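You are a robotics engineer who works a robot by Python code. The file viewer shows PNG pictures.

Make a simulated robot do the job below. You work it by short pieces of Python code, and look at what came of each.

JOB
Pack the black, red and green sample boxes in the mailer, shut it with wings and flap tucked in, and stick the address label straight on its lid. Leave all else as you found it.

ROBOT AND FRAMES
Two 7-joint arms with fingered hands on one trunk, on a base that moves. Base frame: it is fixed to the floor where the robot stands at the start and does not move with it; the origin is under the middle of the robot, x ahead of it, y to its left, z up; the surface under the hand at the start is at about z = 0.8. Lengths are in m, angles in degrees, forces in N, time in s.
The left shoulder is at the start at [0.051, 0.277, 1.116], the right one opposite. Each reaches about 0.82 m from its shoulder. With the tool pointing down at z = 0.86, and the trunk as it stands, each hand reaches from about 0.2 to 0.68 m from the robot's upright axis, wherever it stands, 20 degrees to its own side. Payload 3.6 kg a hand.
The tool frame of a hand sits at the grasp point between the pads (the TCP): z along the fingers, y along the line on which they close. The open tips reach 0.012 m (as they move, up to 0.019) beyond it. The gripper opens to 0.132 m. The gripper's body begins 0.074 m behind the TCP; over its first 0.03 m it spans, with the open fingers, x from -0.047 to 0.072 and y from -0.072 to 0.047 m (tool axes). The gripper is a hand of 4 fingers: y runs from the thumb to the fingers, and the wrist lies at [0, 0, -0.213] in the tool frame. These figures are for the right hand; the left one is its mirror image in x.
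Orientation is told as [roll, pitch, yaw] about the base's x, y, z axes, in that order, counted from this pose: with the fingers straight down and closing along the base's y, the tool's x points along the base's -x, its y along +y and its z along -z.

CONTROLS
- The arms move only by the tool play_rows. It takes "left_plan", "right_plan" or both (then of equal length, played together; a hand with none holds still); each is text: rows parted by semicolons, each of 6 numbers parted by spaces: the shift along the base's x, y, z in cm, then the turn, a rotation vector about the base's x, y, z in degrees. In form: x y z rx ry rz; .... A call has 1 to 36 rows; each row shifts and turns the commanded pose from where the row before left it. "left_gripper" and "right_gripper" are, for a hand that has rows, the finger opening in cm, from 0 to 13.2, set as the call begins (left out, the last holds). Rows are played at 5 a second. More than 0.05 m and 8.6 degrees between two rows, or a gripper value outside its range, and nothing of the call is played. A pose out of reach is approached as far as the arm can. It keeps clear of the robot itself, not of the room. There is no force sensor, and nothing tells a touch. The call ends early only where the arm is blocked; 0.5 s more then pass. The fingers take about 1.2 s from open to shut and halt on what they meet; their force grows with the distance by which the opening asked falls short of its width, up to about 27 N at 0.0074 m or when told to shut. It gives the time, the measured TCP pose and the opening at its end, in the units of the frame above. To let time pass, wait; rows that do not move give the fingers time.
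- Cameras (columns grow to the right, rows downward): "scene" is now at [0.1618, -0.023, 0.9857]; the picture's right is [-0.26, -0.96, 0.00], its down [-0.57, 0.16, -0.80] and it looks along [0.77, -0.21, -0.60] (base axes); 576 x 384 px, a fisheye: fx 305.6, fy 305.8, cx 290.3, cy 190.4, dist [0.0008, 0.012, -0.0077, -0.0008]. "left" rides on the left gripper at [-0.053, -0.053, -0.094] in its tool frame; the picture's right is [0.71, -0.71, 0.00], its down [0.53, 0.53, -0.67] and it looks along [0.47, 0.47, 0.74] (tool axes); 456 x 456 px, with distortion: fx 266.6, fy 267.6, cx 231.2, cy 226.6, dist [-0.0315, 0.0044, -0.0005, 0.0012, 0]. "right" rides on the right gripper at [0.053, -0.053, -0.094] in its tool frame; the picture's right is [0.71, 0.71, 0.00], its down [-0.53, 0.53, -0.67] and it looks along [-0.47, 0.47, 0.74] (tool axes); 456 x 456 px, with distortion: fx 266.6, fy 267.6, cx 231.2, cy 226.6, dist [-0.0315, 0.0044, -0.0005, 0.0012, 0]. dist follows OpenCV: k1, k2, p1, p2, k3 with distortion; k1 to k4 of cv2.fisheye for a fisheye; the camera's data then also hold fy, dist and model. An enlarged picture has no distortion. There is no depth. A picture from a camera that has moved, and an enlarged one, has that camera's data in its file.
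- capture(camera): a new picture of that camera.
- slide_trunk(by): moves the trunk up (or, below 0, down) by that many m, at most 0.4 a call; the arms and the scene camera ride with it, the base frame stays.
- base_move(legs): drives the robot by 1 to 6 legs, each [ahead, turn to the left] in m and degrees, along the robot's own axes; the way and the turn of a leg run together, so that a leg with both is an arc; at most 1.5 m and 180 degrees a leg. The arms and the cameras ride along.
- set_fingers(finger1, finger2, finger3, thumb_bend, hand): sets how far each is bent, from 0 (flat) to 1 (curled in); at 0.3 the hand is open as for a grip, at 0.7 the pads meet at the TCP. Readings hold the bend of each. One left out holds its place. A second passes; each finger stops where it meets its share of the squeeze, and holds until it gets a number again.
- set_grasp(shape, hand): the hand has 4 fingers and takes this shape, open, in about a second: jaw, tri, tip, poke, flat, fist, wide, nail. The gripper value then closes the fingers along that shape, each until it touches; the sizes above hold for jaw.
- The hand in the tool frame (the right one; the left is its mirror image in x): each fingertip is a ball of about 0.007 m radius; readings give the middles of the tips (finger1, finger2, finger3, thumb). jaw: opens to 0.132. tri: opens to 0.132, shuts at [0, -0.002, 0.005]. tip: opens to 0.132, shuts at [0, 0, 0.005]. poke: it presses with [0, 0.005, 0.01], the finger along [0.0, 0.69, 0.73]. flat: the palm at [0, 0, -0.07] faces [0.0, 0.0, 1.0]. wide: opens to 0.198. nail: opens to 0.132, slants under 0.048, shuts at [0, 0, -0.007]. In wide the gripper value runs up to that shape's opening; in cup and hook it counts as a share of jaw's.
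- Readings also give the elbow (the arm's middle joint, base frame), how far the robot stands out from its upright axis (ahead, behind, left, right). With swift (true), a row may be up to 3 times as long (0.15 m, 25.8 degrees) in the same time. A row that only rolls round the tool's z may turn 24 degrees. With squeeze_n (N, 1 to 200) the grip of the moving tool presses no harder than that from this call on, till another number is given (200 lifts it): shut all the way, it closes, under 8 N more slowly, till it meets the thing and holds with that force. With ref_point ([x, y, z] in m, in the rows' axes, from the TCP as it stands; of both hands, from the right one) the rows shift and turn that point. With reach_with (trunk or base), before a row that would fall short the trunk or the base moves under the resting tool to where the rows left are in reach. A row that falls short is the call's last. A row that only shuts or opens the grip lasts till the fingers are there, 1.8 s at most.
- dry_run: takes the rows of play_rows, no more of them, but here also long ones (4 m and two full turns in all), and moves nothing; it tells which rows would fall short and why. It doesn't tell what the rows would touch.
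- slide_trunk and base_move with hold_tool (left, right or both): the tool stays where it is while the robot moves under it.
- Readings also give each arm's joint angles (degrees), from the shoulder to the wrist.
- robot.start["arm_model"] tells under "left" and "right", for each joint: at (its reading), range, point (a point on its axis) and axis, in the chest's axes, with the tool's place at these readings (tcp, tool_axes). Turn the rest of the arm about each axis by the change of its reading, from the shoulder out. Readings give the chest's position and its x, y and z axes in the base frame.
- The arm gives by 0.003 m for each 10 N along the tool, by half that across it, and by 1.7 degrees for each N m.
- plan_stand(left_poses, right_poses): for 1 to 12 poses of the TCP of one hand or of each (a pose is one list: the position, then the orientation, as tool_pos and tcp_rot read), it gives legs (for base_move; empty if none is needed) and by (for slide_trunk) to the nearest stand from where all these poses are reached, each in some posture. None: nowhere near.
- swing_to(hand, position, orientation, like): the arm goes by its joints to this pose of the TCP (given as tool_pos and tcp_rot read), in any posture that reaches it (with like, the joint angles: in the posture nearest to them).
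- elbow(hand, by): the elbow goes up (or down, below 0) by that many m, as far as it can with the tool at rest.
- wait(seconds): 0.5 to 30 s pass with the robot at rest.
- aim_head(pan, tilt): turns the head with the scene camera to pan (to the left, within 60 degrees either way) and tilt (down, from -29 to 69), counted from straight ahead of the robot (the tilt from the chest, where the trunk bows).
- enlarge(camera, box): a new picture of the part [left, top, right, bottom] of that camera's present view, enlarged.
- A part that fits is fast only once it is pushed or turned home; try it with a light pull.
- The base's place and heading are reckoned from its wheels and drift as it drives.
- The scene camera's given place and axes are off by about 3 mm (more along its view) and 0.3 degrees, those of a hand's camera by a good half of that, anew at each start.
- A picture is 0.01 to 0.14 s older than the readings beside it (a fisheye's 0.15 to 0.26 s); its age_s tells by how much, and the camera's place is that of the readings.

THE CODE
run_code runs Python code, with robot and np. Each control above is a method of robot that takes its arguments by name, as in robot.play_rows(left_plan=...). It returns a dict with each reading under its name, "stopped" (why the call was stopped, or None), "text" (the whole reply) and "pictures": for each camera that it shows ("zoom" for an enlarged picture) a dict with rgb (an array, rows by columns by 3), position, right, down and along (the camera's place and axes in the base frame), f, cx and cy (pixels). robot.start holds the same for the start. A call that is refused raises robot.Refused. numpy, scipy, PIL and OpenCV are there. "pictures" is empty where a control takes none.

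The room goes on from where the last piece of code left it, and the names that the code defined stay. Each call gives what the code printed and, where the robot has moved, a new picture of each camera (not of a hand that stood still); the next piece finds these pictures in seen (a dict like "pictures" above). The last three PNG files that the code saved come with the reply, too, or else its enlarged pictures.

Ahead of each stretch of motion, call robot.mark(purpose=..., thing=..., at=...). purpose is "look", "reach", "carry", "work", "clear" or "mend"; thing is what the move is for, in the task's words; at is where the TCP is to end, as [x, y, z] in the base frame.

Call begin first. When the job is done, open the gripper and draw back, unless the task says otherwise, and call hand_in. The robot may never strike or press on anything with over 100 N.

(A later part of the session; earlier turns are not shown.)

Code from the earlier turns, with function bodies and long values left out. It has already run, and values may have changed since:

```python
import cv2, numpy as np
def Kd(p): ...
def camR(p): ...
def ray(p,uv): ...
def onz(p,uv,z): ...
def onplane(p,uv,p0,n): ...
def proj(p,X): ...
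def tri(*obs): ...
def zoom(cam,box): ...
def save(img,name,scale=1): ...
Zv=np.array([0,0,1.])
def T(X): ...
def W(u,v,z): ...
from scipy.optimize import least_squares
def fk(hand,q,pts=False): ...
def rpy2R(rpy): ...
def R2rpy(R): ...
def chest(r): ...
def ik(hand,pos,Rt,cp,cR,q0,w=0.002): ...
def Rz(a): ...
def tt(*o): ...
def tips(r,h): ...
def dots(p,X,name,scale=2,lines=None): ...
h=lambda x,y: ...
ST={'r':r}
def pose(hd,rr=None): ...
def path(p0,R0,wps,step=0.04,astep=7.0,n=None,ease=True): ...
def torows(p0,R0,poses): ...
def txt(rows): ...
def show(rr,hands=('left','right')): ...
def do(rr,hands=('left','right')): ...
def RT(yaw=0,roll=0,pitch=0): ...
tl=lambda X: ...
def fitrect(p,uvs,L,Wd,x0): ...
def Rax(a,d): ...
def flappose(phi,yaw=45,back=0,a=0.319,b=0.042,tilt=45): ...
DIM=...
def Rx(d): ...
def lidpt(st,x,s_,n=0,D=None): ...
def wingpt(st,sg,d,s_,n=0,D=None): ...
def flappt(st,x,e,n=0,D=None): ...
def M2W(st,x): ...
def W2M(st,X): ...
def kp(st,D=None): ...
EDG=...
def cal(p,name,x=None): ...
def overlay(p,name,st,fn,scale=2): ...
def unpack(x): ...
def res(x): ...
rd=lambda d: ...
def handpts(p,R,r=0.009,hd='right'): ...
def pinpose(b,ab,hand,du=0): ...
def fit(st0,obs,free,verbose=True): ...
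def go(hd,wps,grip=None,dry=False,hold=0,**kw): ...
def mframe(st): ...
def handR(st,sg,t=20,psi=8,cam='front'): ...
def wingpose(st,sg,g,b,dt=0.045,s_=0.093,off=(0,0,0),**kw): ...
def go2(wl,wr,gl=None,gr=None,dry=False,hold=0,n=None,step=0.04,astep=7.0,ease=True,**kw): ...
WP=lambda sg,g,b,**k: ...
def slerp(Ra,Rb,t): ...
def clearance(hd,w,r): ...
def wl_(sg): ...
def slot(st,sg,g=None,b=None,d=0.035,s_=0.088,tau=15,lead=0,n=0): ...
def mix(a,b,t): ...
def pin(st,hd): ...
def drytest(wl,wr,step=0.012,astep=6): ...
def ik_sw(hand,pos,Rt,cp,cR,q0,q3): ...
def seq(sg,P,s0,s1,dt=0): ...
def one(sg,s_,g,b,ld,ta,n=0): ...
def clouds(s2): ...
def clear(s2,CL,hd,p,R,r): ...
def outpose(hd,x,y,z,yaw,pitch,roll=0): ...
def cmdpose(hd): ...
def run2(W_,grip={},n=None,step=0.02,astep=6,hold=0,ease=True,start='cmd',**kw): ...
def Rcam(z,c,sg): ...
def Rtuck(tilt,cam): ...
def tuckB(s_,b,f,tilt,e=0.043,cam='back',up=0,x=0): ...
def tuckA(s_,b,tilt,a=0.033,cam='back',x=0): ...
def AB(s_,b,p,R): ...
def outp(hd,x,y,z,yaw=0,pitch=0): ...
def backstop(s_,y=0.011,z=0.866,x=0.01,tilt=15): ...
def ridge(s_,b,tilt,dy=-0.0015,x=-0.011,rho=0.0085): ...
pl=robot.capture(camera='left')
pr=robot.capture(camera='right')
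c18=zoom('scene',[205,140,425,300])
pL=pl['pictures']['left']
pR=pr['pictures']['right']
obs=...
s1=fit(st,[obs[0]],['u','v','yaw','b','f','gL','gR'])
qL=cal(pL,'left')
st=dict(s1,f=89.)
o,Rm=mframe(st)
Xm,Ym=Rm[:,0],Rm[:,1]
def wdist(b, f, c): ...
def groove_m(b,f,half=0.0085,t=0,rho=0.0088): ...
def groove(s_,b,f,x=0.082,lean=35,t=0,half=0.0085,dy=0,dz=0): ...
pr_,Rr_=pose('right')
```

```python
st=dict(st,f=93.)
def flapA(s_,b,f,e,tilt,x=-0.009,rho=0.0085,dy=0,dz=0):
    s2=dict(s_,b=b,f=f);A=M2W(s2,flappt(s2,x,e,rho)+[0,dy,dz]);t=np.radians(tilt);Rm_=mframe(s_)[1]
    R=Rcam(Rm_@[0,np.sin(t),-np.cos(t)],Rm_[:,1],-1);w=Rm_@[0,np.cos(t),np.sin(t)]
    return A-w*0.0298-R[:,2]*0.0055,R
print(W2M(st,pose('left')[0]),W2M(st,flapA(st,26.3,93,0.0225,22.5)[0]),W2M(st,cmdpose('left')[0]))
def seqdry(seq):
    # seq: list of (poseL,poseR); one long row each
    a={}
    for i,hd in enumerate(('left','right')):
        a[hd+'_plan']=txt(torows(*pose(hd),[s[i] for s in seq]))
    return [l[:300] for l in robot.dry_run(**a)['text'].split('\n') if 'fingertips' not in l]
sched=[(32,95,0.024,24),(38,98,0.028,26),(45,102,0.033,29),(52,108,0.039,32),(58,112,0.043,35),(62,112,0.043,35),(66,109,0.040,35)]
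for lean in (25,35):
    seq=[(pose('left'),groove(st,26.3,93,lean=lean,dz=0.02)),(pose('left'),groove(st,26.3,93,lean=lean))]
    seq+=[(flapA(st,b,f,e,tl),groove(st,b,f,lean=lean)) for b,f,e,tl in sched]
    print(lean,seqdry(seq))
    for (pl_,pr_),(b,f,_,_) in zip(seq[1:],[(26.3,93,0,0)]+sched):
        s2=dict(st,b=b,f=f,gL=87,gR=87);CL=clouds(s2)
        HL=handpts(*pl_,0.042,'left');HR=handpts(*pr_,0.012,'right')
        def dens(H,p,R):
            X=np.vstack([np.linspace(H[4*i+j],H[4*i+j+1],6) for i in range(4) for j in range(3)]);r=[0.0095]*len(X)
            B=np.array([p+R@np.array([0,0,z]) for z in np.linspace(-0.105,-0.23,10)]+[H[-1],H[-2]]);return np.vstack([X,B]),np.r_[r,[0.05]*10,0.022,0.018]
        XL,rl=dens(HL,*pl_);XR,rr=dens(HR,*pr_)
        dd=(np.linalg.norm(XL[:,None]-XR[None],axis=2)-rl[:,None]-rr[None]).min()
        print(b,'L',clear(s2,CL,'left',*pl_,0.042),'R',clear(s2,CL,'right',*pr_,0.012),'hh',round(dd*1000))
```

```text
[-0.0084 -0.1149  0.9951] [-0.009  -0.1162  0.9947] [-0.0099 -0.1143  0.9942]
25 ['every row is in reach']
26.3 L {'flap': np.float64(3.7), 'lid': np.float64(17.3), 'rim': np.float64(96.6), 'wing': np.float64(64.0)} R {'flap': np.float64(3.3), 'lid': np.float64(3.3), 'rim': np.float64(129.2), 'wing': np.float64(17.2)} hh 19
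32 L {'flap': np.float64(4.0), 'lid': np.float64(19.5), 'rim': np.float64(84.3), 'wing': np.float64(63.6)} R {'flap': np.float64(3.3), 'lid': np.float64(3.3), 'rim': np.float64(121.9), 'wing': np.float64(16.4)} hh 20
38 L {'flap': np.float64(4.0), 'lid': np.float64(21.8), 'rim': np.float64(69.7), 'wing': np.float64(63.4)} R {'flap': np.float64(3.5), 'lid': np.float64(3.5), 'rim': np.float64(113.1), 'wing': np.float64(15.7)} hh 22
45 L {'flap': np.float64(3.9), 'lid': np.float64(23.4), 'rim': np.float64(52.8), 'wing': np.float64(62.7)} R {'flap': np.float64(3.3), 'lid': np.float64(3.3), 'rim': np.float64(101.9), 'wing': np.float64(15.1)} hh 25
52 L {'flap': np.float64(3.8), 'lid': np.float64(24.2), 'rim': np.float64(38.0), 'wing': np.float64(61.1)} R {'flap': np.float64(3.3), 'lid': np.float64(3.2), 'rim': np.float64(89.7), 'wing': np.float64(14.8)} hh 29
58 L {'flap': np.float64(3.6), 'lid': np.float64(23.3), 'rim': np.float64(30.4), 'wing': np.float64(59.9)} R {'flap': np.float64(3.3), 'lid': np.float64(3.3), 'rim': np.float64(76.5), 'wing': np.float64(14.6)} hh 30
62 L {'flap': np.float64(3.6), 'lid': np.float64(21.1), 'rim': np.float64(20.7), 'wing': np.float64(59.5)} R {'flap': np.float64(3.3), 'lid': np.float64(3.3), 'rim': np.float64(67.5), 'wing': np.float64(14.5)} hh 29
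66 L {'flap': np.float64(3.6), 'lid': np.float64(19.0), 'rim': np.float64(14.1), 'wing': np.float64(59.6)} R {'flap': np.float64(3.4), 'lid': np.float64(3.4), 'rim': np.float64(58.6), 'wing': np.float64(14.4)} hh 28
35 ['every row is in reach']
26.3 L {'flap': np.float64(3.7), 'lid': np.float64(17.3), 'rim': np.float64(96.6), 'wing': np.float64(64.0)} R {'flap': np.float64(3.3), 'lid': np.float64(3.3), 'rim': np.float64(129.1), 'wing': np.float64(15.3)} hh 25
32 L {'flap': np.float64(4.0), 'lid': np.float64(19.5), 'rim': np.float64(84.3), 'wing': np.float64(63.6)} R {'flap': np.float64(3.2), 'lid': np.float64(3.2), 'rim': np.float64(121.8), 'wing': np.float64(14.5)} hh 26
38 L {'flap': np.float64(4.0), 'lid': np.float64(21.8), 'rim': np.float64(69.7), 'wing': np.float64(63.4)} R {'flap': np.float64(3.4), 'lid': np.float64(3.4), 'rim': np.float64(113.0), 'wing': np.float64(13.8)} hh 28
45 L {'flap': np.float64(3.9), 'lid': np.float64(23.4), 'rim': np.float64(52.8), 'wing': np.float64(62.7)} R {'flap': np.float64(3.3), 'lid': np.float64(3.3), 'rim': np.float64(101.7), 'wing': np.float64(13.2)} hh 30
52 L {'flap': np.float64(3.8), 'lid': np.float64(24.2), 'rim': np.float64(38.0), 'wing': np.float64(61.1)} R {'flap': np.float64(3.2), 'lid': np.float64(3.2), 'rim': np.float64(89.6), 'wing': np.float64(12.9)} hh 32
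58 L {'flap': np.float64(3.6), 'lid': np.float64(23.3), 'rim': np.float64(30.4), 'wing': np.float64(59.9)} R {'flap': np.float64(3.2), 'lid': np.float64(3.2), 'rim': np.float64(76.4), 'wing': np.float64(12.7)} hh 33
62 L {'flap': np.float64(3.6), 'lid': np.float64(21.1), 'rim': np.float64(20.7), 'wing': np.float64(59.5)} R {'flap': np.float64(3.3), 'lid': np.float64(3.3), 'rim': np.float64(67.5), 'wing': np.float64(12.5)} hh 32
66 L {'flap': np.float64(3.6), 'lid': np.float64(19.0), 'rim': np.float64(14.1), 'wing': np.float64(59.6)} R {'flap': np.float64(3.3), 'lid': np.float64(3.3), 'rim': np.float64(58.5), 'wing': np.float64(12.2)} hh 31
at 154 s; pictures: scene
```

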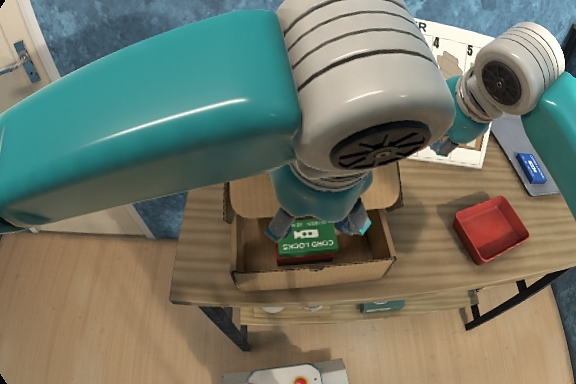

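```python
LE=25;XG=0.078
g=groove(st,26.3,93,x=XG,lean=LE)
pr_,Rr_=pose('right')
wps=[(M2W(st,[0.145,-0.035,1.03]),slerp(Rr_,g[1],0.5)),(g[0]+0.024*Zv+0.012*Xm+0.002*Ym,g[1]),(g[0]+0.006*Zv,g[1])]
P=path(*cmdpose('right'),wps,0.02,6,None,True);CL=clouds(st)
print([min(clear(st,CL,'right',p,R,0.014).values()) for p,R in P])
robot.mark(purpose='reach',thing="mailer's lid",at=[float(v) for v in wps[-1][0]])
r=run2({'right':wps},grip={'right':1.0},step=0.02,astep=7)
print([ (W2M(st,t)).round(4) for t in tips(ST['r'],'right')], lidpt(st,XG,DIM['Ll']))
pR=r['pictures']['right']; overlay(pR,'right',st,'o3.png'); save(r['pictures']['left']['rgb'],'l.png',2) if 'left' in r['pictures'] else None
```

```text
[np.float64(60.8), np.float64(54.0), np.float64(48.7), np.float64(43.3), np.float64(37.7), np.float64(32.3), np.float64(26.0), np.float64(24.0), np.float64(23.2), np.float64(22.9), np.float64(24.3), np.float64(14.2), np.float64(8.1)]
right T [0.3131 0.1505 1.0244] rpyT [ 18.5 -17.   44.5] gap 0.009 q [14.8, 7.7, -10.3, 108.4, 36.6, -109.0, -102.0] elbow [ 0.508 -0.086  1.102]
   tips [[0.0125, 0.0005, 0.0051], [-0.0004, 0.0111, 0.0052], [-0.0106, 0.0006, 0.0053], [0.0, -0.013, 0.0061]] bend [0.67, 0.67, 0.67, 0.68]
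clock 156.6 stopped None robot [ 0.2116 -0.2489] 54.1 chest z 1.3898
["right joints allow a turn about the tool's z of: [280.0, -100.0]"]
[array([ 0.0754, -0.0739,  1.0142]), array([ 0.0603, -0.0722,  1.0211]), array([ 0.0605, -0.0576,  1.0208]), array([ 0.0757, -0.0555,  1.0128])] [ 0.078  -0.0627  1.0046]
Traceback (most recent call last):
  File "code105", line 10, in <module>
    pR=r['pictures']['right']; overlay(pR,'right',st,'o3.png'); save(r['pictures']['left']['rgb'],'l.png',2) if 'left' in r['pictures'] else None
       ~~~~~~~~~~~~~^^^^^^^^^
KeyError: 'right'
at 157 s; pictures: scene, right
```

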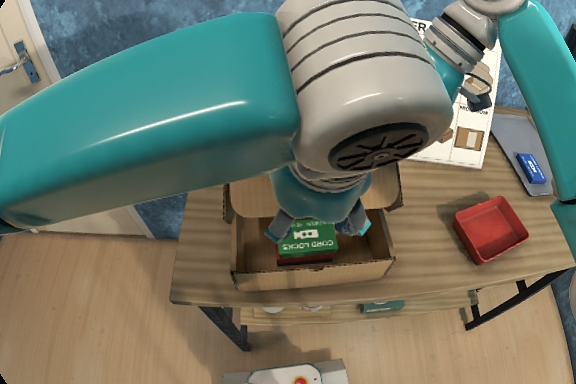

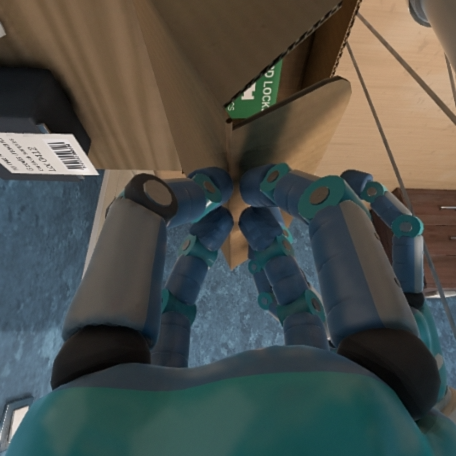

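```python
pR=robot.capture(camera='right')['pictures']['right']; pL=robot.capture(camera='left')['pictures']['left']
zR=zoom('right',[150,60,390,300]); overlay(zR,'right',st,'o3.png'); overlay(pL,'left',st,'o2.png')
```

```text
at 157 s; pictures: o3.png, o2.png
```

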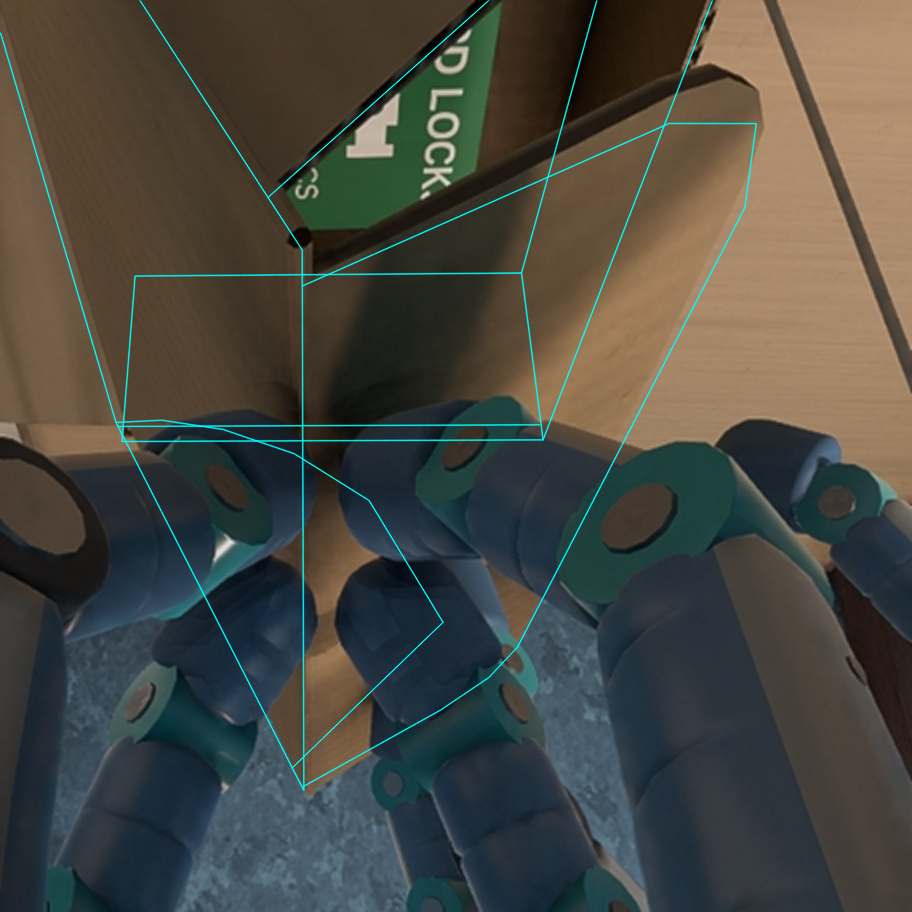

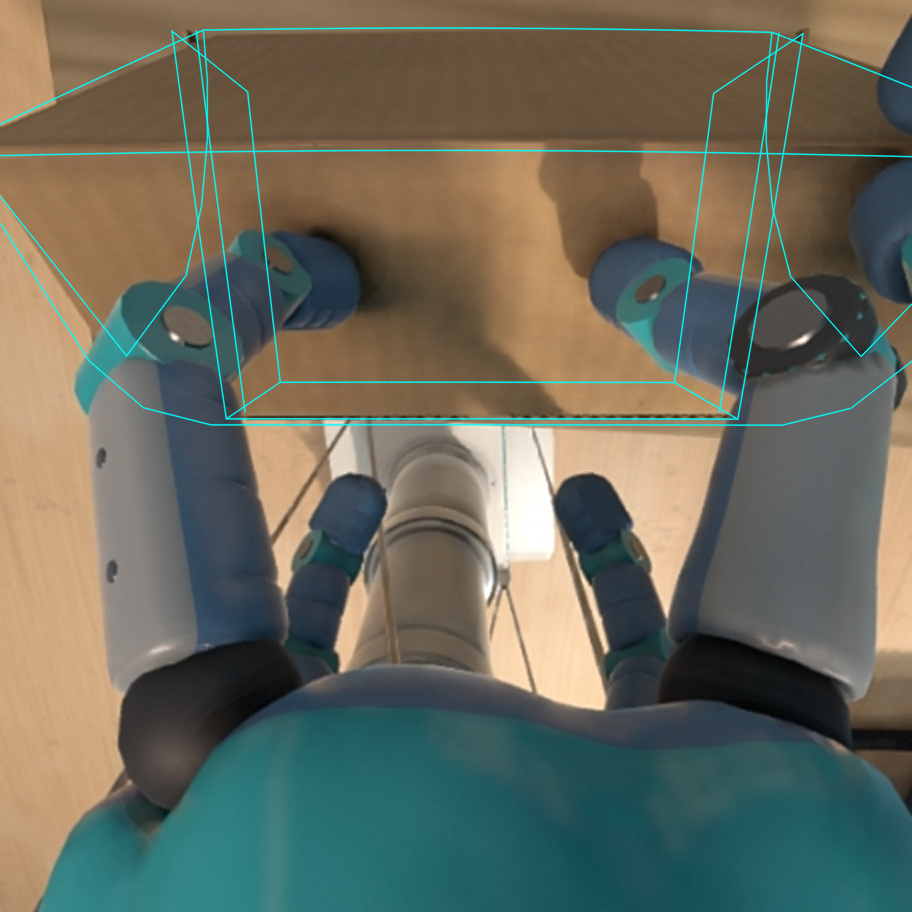

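```python
def runseq(SQ,grip={},hold=0,dry=False,**kw):
    a={hd+'_plan':txt(np.r_[torows(*cmdpose(hd),w),np.zeros((hold,6))]) for hd,w in SQ.items()}
    t=robot.dry_run(**a)['text']
    if dry: print(t);return
    assert 'fall short' not in t,t
    for hd,g in grip.items(): a[hd+'_gripper']=g
    return do(robot.play_rows(**a,**kw),tuple(SQ))
SB=[26.3,32,38,45,52,58,62,66]
fof=lambda b:np.interp(b,SB,[93,95,98,102,108,112,112,109]);eof=lambda b:np.interp(b,SB,[0.0215,0.024,0.028,0.033,0.039,0.043,0.043,0.040]);tof=lambda b:np.interp(b,SB,[22.5,24,26,29,32,35,35,35])
L0=cmdpose('left')
SL=[L0,L0];SR=[groove(st,26.3,93,x=XG,lean=LE,dy=0.002,dz=0.002),groove(st,26.3,93,x=XG,lean=LE,dy=0.002,dz=-0.002)]
for b in (27.5,29.5,32,35,38.5,42,45):
    SL.append(flapA(st,b,fof(b),eof(b),tof(b),x=-0.0099));SR.append(groove(st,b,fof(b),x=XG,lean=LE,dy=0.002,dz=-0.004))
robot.mark(purpose='work',thing="mailer's lid",at=[float(v) for v in SR[-1][0]])
r=runseq({'left':SL,'right':SR})
for hd in('left','right'): print(hd,[ (W2M(st,t)).round(4) for t in tips(ST['r'],hd)], (cmdpose(hd)[0]-pose(hd)[0])@Rm)
pR=robot.capture(camera='right')['pictures']['right']; pL=robot.capture(camera='left')['pictures']['left']
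s2=dict(st,b=45,f=102,gL=87,gR=87)
c19=zoom('scene',[205,140,425,300])
overlay(pR,'right',s2,'o3.png'); overlay(pL,'left',s2,'o2.png'); overlay(c19,'scene',s2,'o1.png')
```

```text
left T [0.2391 0.0583 0.9471] rpyT [-21.9 -19.4  51.5] gap 0.0711 q [38.7, 0.6, -83.6, 93.3, 8.1, -93.3, -132.5] elbow [-0.048 -0.057  1.145]
   tips [[-0.0421, -0.0002, 0.0056], [0.001, 0.0414, 0.0057], [0.0421, 0.0003, 0.0054], [0.0002, -0.0426, 0.0054]] bend [0.49, 0.48, 0.48, 0.48]
right T [0.3162 0.117  0.9863] rpyT [ 18.2 -17.4  44.5] gap 0.0107 q [8.1, 13.5, -17.5, 110.8, 38.8, -99.9, -99.5] elbow [ 0.544 -0.116  1.09 ]
   tips [[0.0125, 0.0005, 0.0051], [-0.0004, 0.0111, 0.0052], [-0.0106, 0.0006, 0.0053], [0.0, -0.0113, 0.0055]] bend [0.67, 0.67, 0.67, 0.67]
clock 158.9 stopped None robot [ 0.2116 -0.2489] 54.1 chest z 1.3893
["left joints allow a turn about the tool's z of: [80.0, -80.0]", "right joints allow a turn about the tool's z of: [90.0, -100.0]"]
left [array([-0.0379, -0.1245,  0.9541]), array([-0.0364, -0.1769,  0.9251]), array([ 0.0217, -0.1771,  0.9262]), array([ 0.022 , -0.1246,  0.9552])] [-0.0018 -0.0007 -0.    ]
right [array([ 0.077 , -0.1074,  0.976 ]), array([ 0.0619, -0.1057,  0.9829]), array([ 0.0621, -0.0911,  0.9827]), array([ 0.0765, -0.0902,  0.9758])] [0.0009 0.0009 0.001 ]
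at 159 s; pictures: scene, right, left, o3.png, o2.png, o1.png
```

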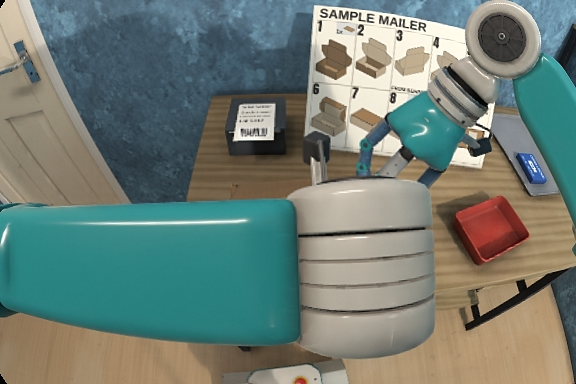

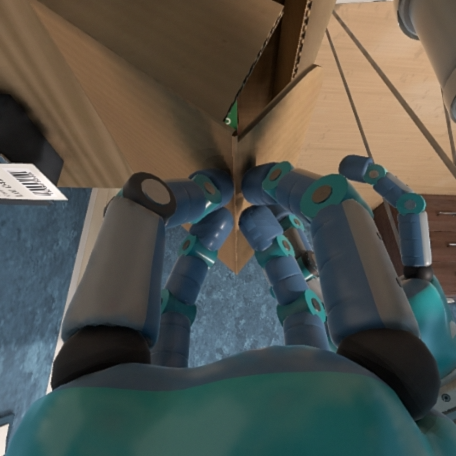

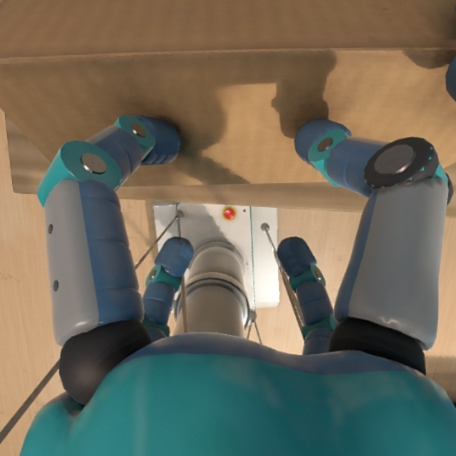

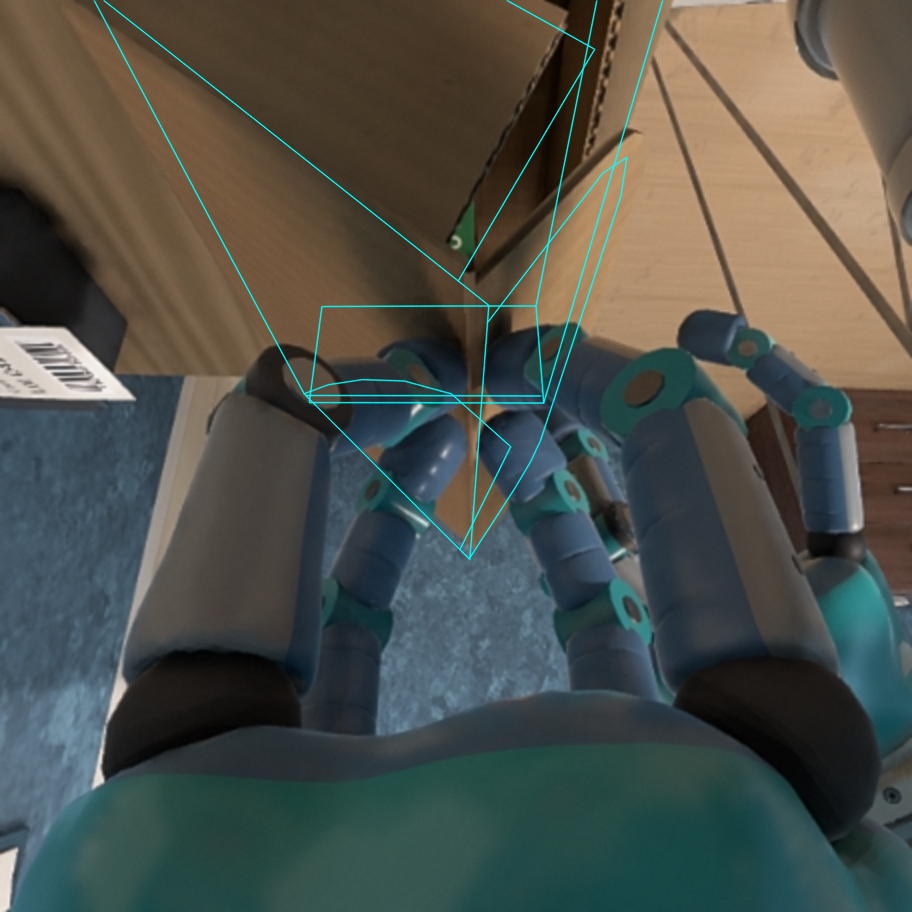

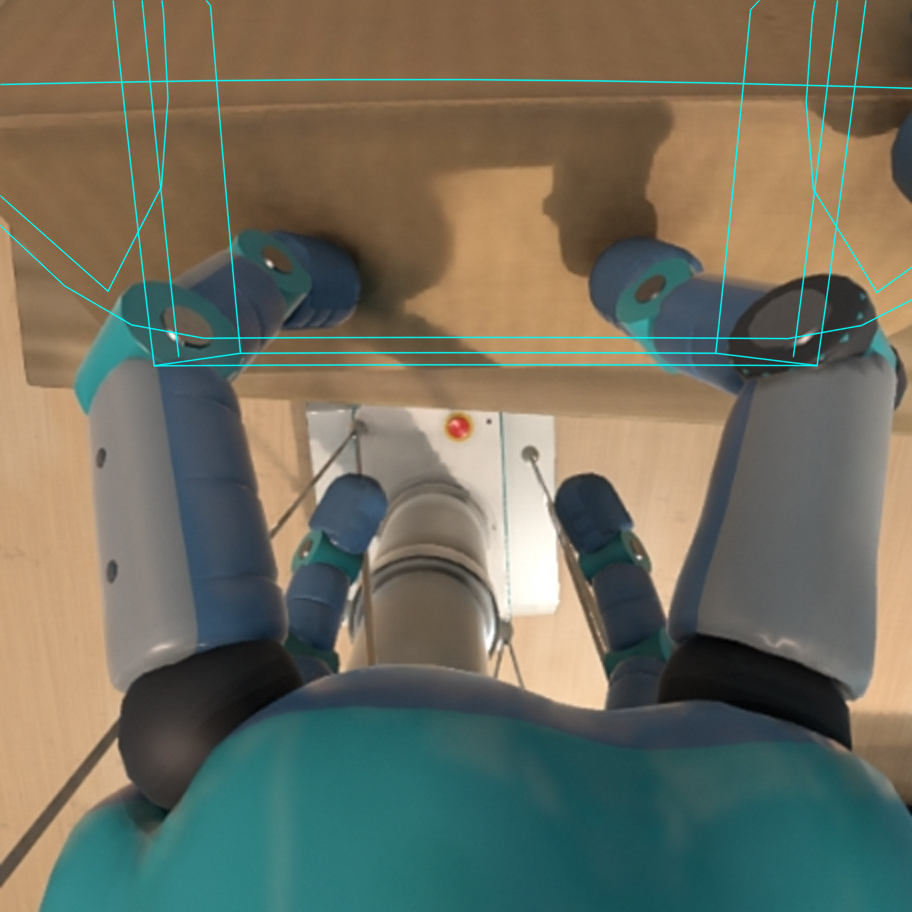

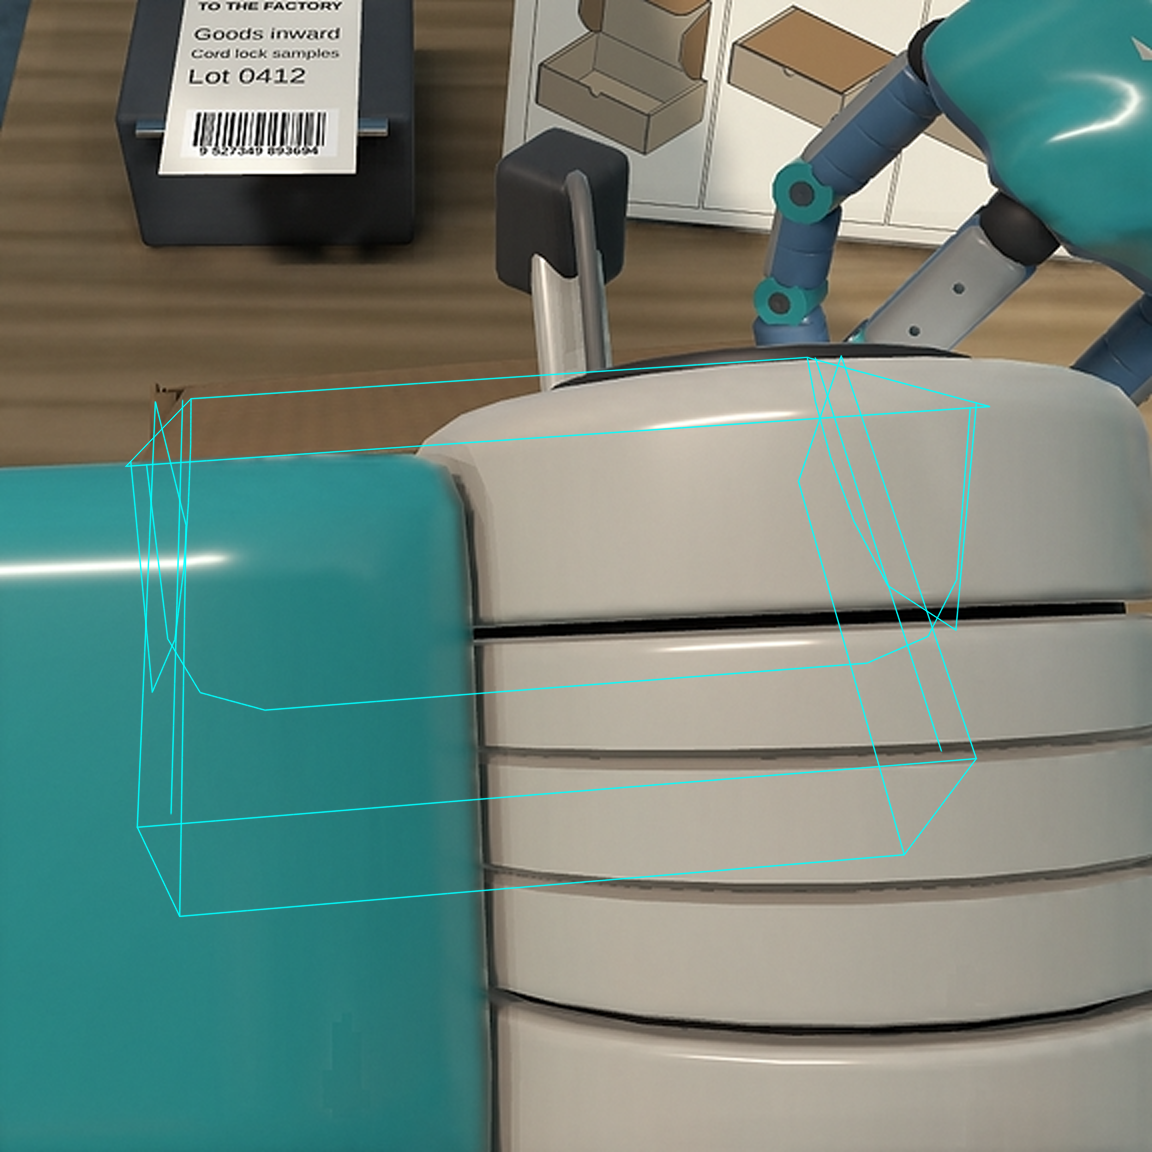

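```python
zR=zoom('right',[170,0,370,200]); save(zR['rgb'],'z1.png',2)
zL=zoom('left',[0,0,228,228]); save(zL['rgb'],'z2.png',2)
zS=zoom('scene',[215,170,275,230]); save(zS['rgb'],'z3.png',1.5)
print(zR['rgb'].shape,zS['rgb'].shape)
```

```text
(456, 456, 3) (576, 576, 3)
at 159 s; pictures: z1.png, z2.png, z3.png
```

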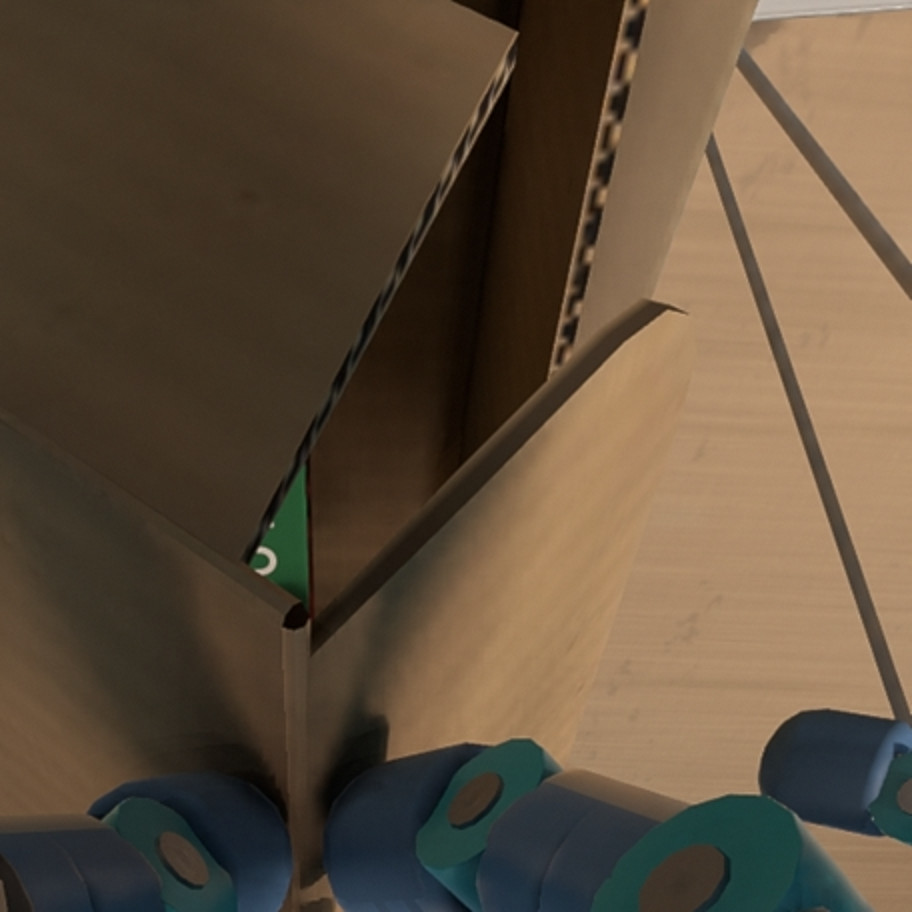

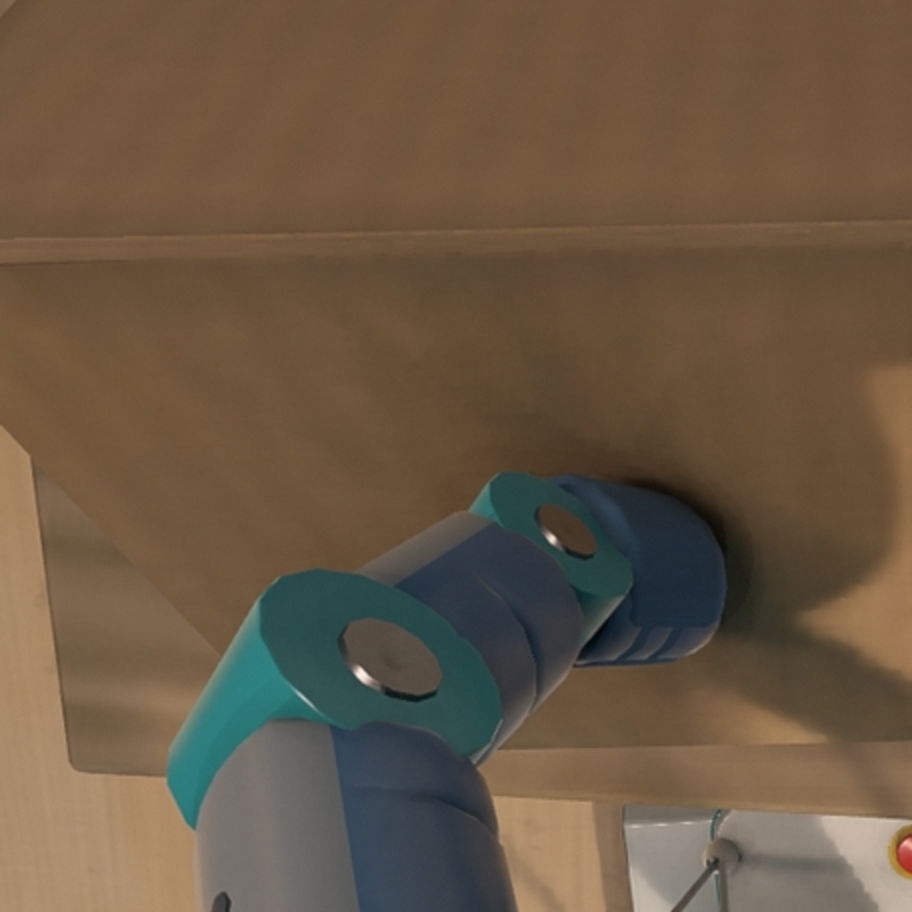

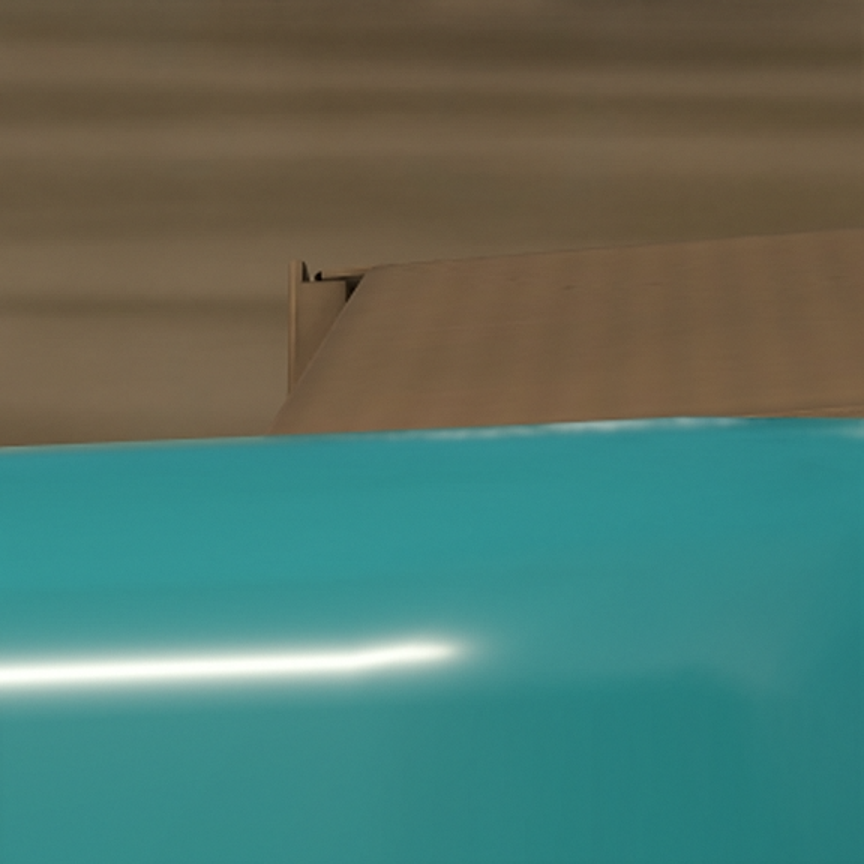

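```python
def fit2(st0,obs,free,verbose=True):
    def f(x):
        s2=dict(st0);s2.update(zip(free,x));K=kp(s2);e=[]
        for p,n,pts in obs:
            q=cal(p,n)
            for k,uv in (pts.items() if isinstance(pts,dict) else pts):
                if isinstance(k,tuple):
                    X=np.linspace(K[k[0]],K[k[1]],200);ok=(X-q['position'])@q['along']>0.02;X=X[ok];P=proj(q,X)
                    i=np.argmin(np.linalg.norm(P-uv,axis=1));i=min(max(i,1),len(P)-2);t=P[i+1]-P[i-1];t/=np.linalg.norm(t)
                    e.append((t[0]*(uv[1]-P[i,1])-t[1]*(uv[0]-P[i,0]))*((X[i]-q['position'])@q['along'])/p['f']*1000)
                else: e+=list((proj(q,K[k])[0]-uv)*np.linalg.norm(K[k]-q['position'])/p['f']*1000)
        return np.array(e)
    so=least_squares(f,[st0[k] for k in free],loss='soft_l1',x_scale='jac',diff_step=1e-4);s2=dict(st0);s2.update(zip(free,so.x))
    if verbose: print(rd(s2),so.fun.round(1))
    return s2
h15=lambda x,y:((x+0.5)/1.5-0.5,(y+0.5)/1.5-0.5)
obs=[(zS,'scene',[('BL',h15(291,266)),('hL',h15(368,272)),(('hL','hR'),h15(850,234)),(('hL','cL'),h15(275,430))]),
 (zR,'right',[('cR',h(295,615)),('w1R',h(514,48)),(('FL','FR'),h(635,10)),(('FL','FR'),h(568,350)),('fcR',h(680,312)),(('FbL','FbR'),h(755,10)),(('FbL','FbR'),h(655,290))]),
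 (pR,'right',[('cL',h(472,545))]),
 (zL,'left',[(('cL','cR'),h(10,251)),(('cL','cR'),h(900,234)),(('f2L','f2R'),h(550,748)),(('f2L','f2R'),h(900,740))]),
 (pL,'left',[(('cL','cR'),h(800,98)),(('f2L','f2R'),h(680,364))])]
s3=fit2(dict(st,b=47,f=100,gL=87.5,gR=87.5),obs,['u','v','yaw','b','f','gR'])
overlay(pR,'right',s3,'o3.png'); overlay(pL,'left',s3,'o2.png'); overlay(c19,'scene',s3,'o1.png')
for hd in('left','right'): print(hd,[ (W2M(s3,t)).round(4) for t in tips(ST['r'],hd)])
print(lidpt(s3,0,DIM['Ll']))
```

```text
{'u': 0.239, 'v': 0.2185, 'yaw': 3.8948, 'b': 49.0223, 'f': 90.4504, 'gL': 87.5, 'gR': 87.4571, 'dz': 0.0021} [ 0.   2.5  0.3  0.3  0.1  1.9  1.  -0.1 -2.  -0.1 -1.9 -0.9  1.8  2.  36.  32.5  1.3 -0.1  0.3  0.5  0.5  0.5 -0.3  0.8]
left [array([-0.0399, -0.1302,  0.9541]), array([-0.0397, -0.1825,  0.9251]), array([ 0.0184, -0.1841,  0.9262]), array([ 0.02  , -0.1316,  0.9552])]
right [array([ 0.0754, -0.1158,  0.976 ]), array([ 0.0603, -0.1137,  0.9829]), array([ 0.0609, -0.0991,  0.9827]), array([ 0.0753, -0.0986,  0.9758])]
[ 0.     -0.1069  0.9706]
at 159 s; pictures: o3.png, o2.png, o1.png
```

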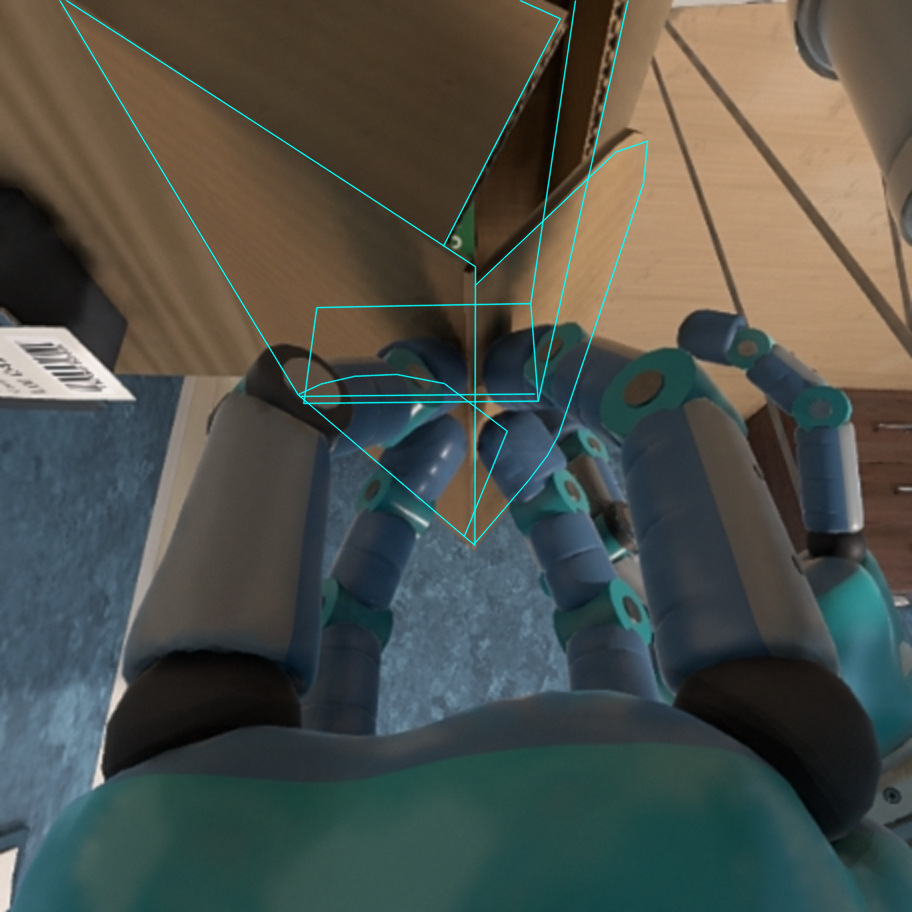

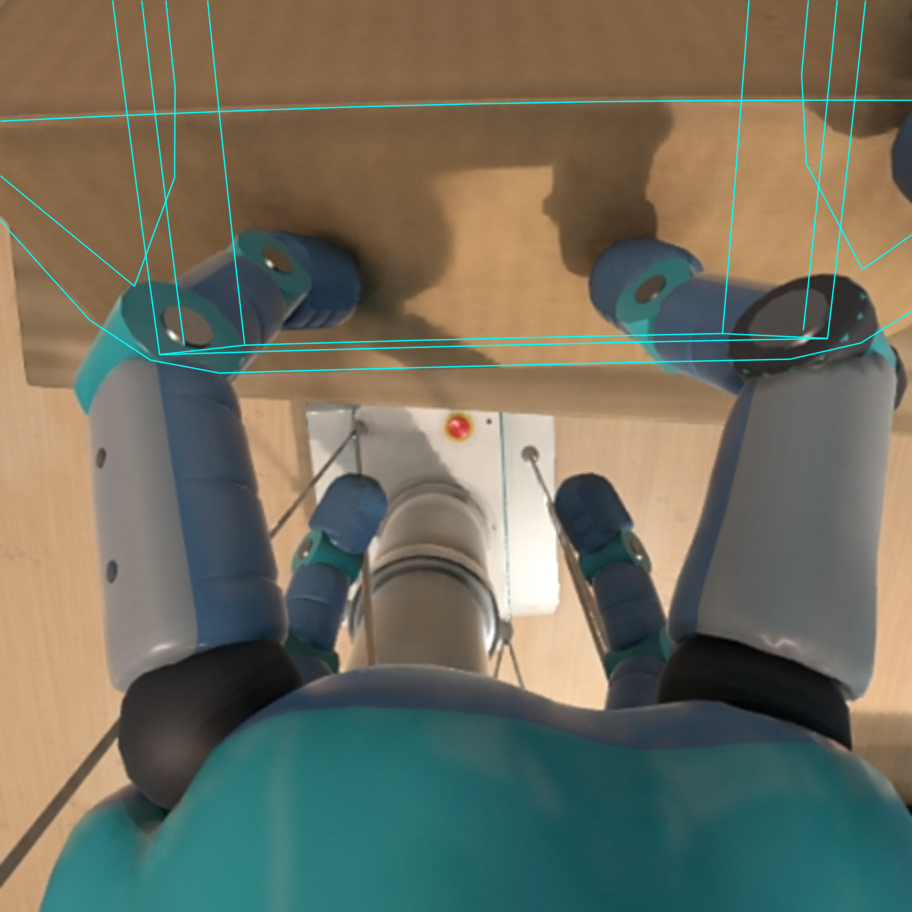

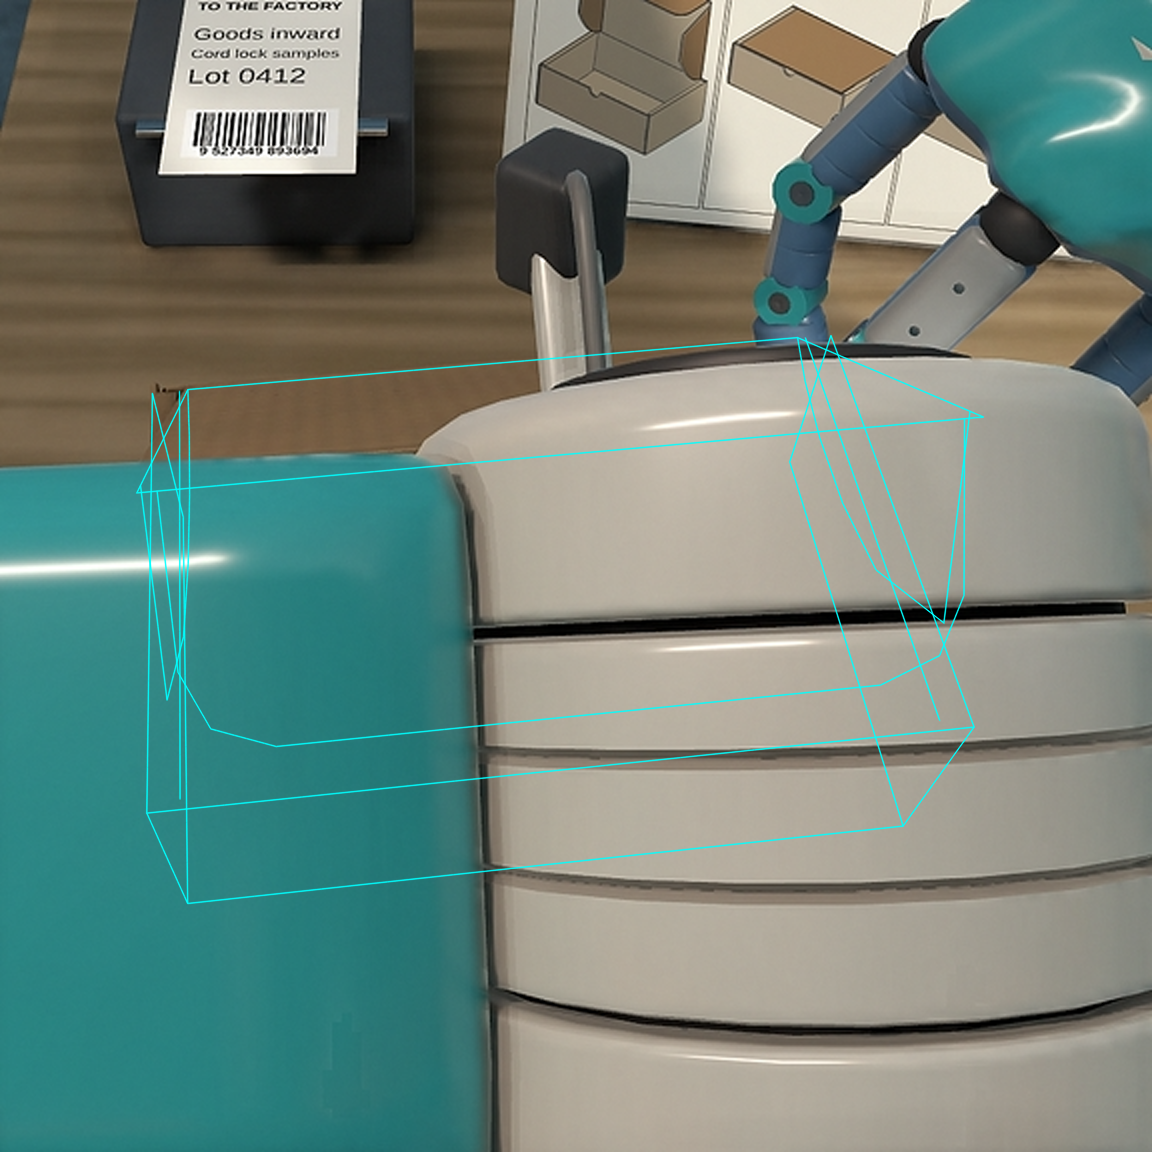

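```python
st=s3;o,Rm=mframe(st);Xm,Ym=Rm[:,0],Rm[:,1]
SL=[];SR=[]
for b,f,e,tl in((49.7,93,0.030,29.5),(51,98,0.034,30.5),(53,104,0.039,32),(55,109,0.042,33.5),(56.5,112,0.044,34.5),(57,113,0.044,35)):
    SL.append(flapA(st,b,f,e,tl,x=-0.0115));SR.append(groove(st,b,f,x=0.0762,lean=LE,dy=0.0003,dz=0.0005))
print(torows(*cmdpose('left'),SL).round(2),torows(*cmdpose('right'),SR).round(2))
robot.mark(purpose='work',thing="mailer's flap",at=[float(v) for v in SL[-1][0]])
r=runseq({'left':SL,'right':SR})
for hd in('left','right'): print(hd,[ (W2M(st,t)).round(4) for t in tips(ST['r'],hd)], (cmdpose(hd)[0]-pose(hd)[0])@Rm)
pR=robot.capture(camera='right')['pictures']['right']; pL=robot.capture(camera='left')['pictures']['left']
s2=dict(st,b=57,f=113)
c19=zoom('scene',[205,140,425,300])
overlay(pR,'right',s2,'o3.png'); overlay(pL,'left',s2,'o2.png'); overlay(c19,'scene',s2,'o1.png')
```

```text
[[ 0.02 -0.17 -0.43  0.82 -0.13  1.18]
 [-0.11 -0.14 -0.9   0.79 -0.62 -0.  ]
 [-0.06 -0.08 -1.24  1.18 -0.93 -0.  ]
 [ 0.04  0.06 -1.02  1.18 -0.93  0.  ]
 [ 0.05  0.06 -0.69  0.79 -0.62 -0.  ]
 [ 0.03  0.04 -0.17  0.39 -0.31 -0.  ]] [[-0.14 -0.1  -0.34 -0.11  0.24  1.69]
 [-0.12 -0.15 -0.25  0.    0.    0.  ]
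 [-0.18 -0.23 -0.38  0.    0.    0.  ]
 [-0.17 -0.22 -0.38  0.    0.    0.  ]
 [-0.12 -0.16 -0.29  0.    0.    0.  ]
 [-0.04 -0.05 -0.1   0.    0.    0.  ]]
left T [0.2385 0.0565 0.9006] rpyT [-26.6 -24.   54.1] gap 0.0698 q [36.1, -1.6, -90.5, 84.2, -0.5, -87.4, -126.6] elbow [-0.038 -0.076  1.138]
   tips [[-0.0421, -0.0002, 0.0056], [0.001, 0.0414, 0.0057], [0.0421, 0.0003, 0.0054], [-0.0002, -0.0408, 0.0049]] bend [0.48, 0.48, 0.48, 0.49]
right T [0.3168 0.1058 0.9707] rpyT [ 18.3 -17.4  46.4] gap 0.0108 q [6.1, 14.2, -19.0, 110.3, 38.7, -97.6, -101.8] elbow [ 0.548 -0.13   1.092]
   tips [[0.0125, 0.0005, 0.0051], [-0.0004, 0.0111, 0.0052], [-0.0106, 0.0006, 0.0053], [0.0, -0.0113, 0.0055]] bend [0.67, 0.67, 0.67, 0.67]
clock 160.6 stopped None robot [ 0.2116 -0.2489] 54.1 chest z 1.3893
["left joints allow a turn about the tool's z of: [70.0, -90.0]", "right joints allow a turn about the tool's z of: [90.0, -100.0]"]
left [array([-0.0408, -0.1336,  0.9111]), array([-0.0402, -0.1824,  0.8765]), array([ 0.0179, -0.1832,  0.8768]), array([ 0.0175, -0.1353,  0.9113])] [ 0.0003 -0.0008  0.002 ]
right [array([ 0.0755, -0.1269,  0.9604]), array([ 0.0604, -0.1254,  0.9673]), array([ 0.0605, -0.1107,  0.9671]), array([ 0.0748, -0.1097,  0.9602])] [ 0.0006 -0.0002 -0.0004]
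at 161 s; pictures: scene, right, left, o3.png, o2.png, o1.png
```

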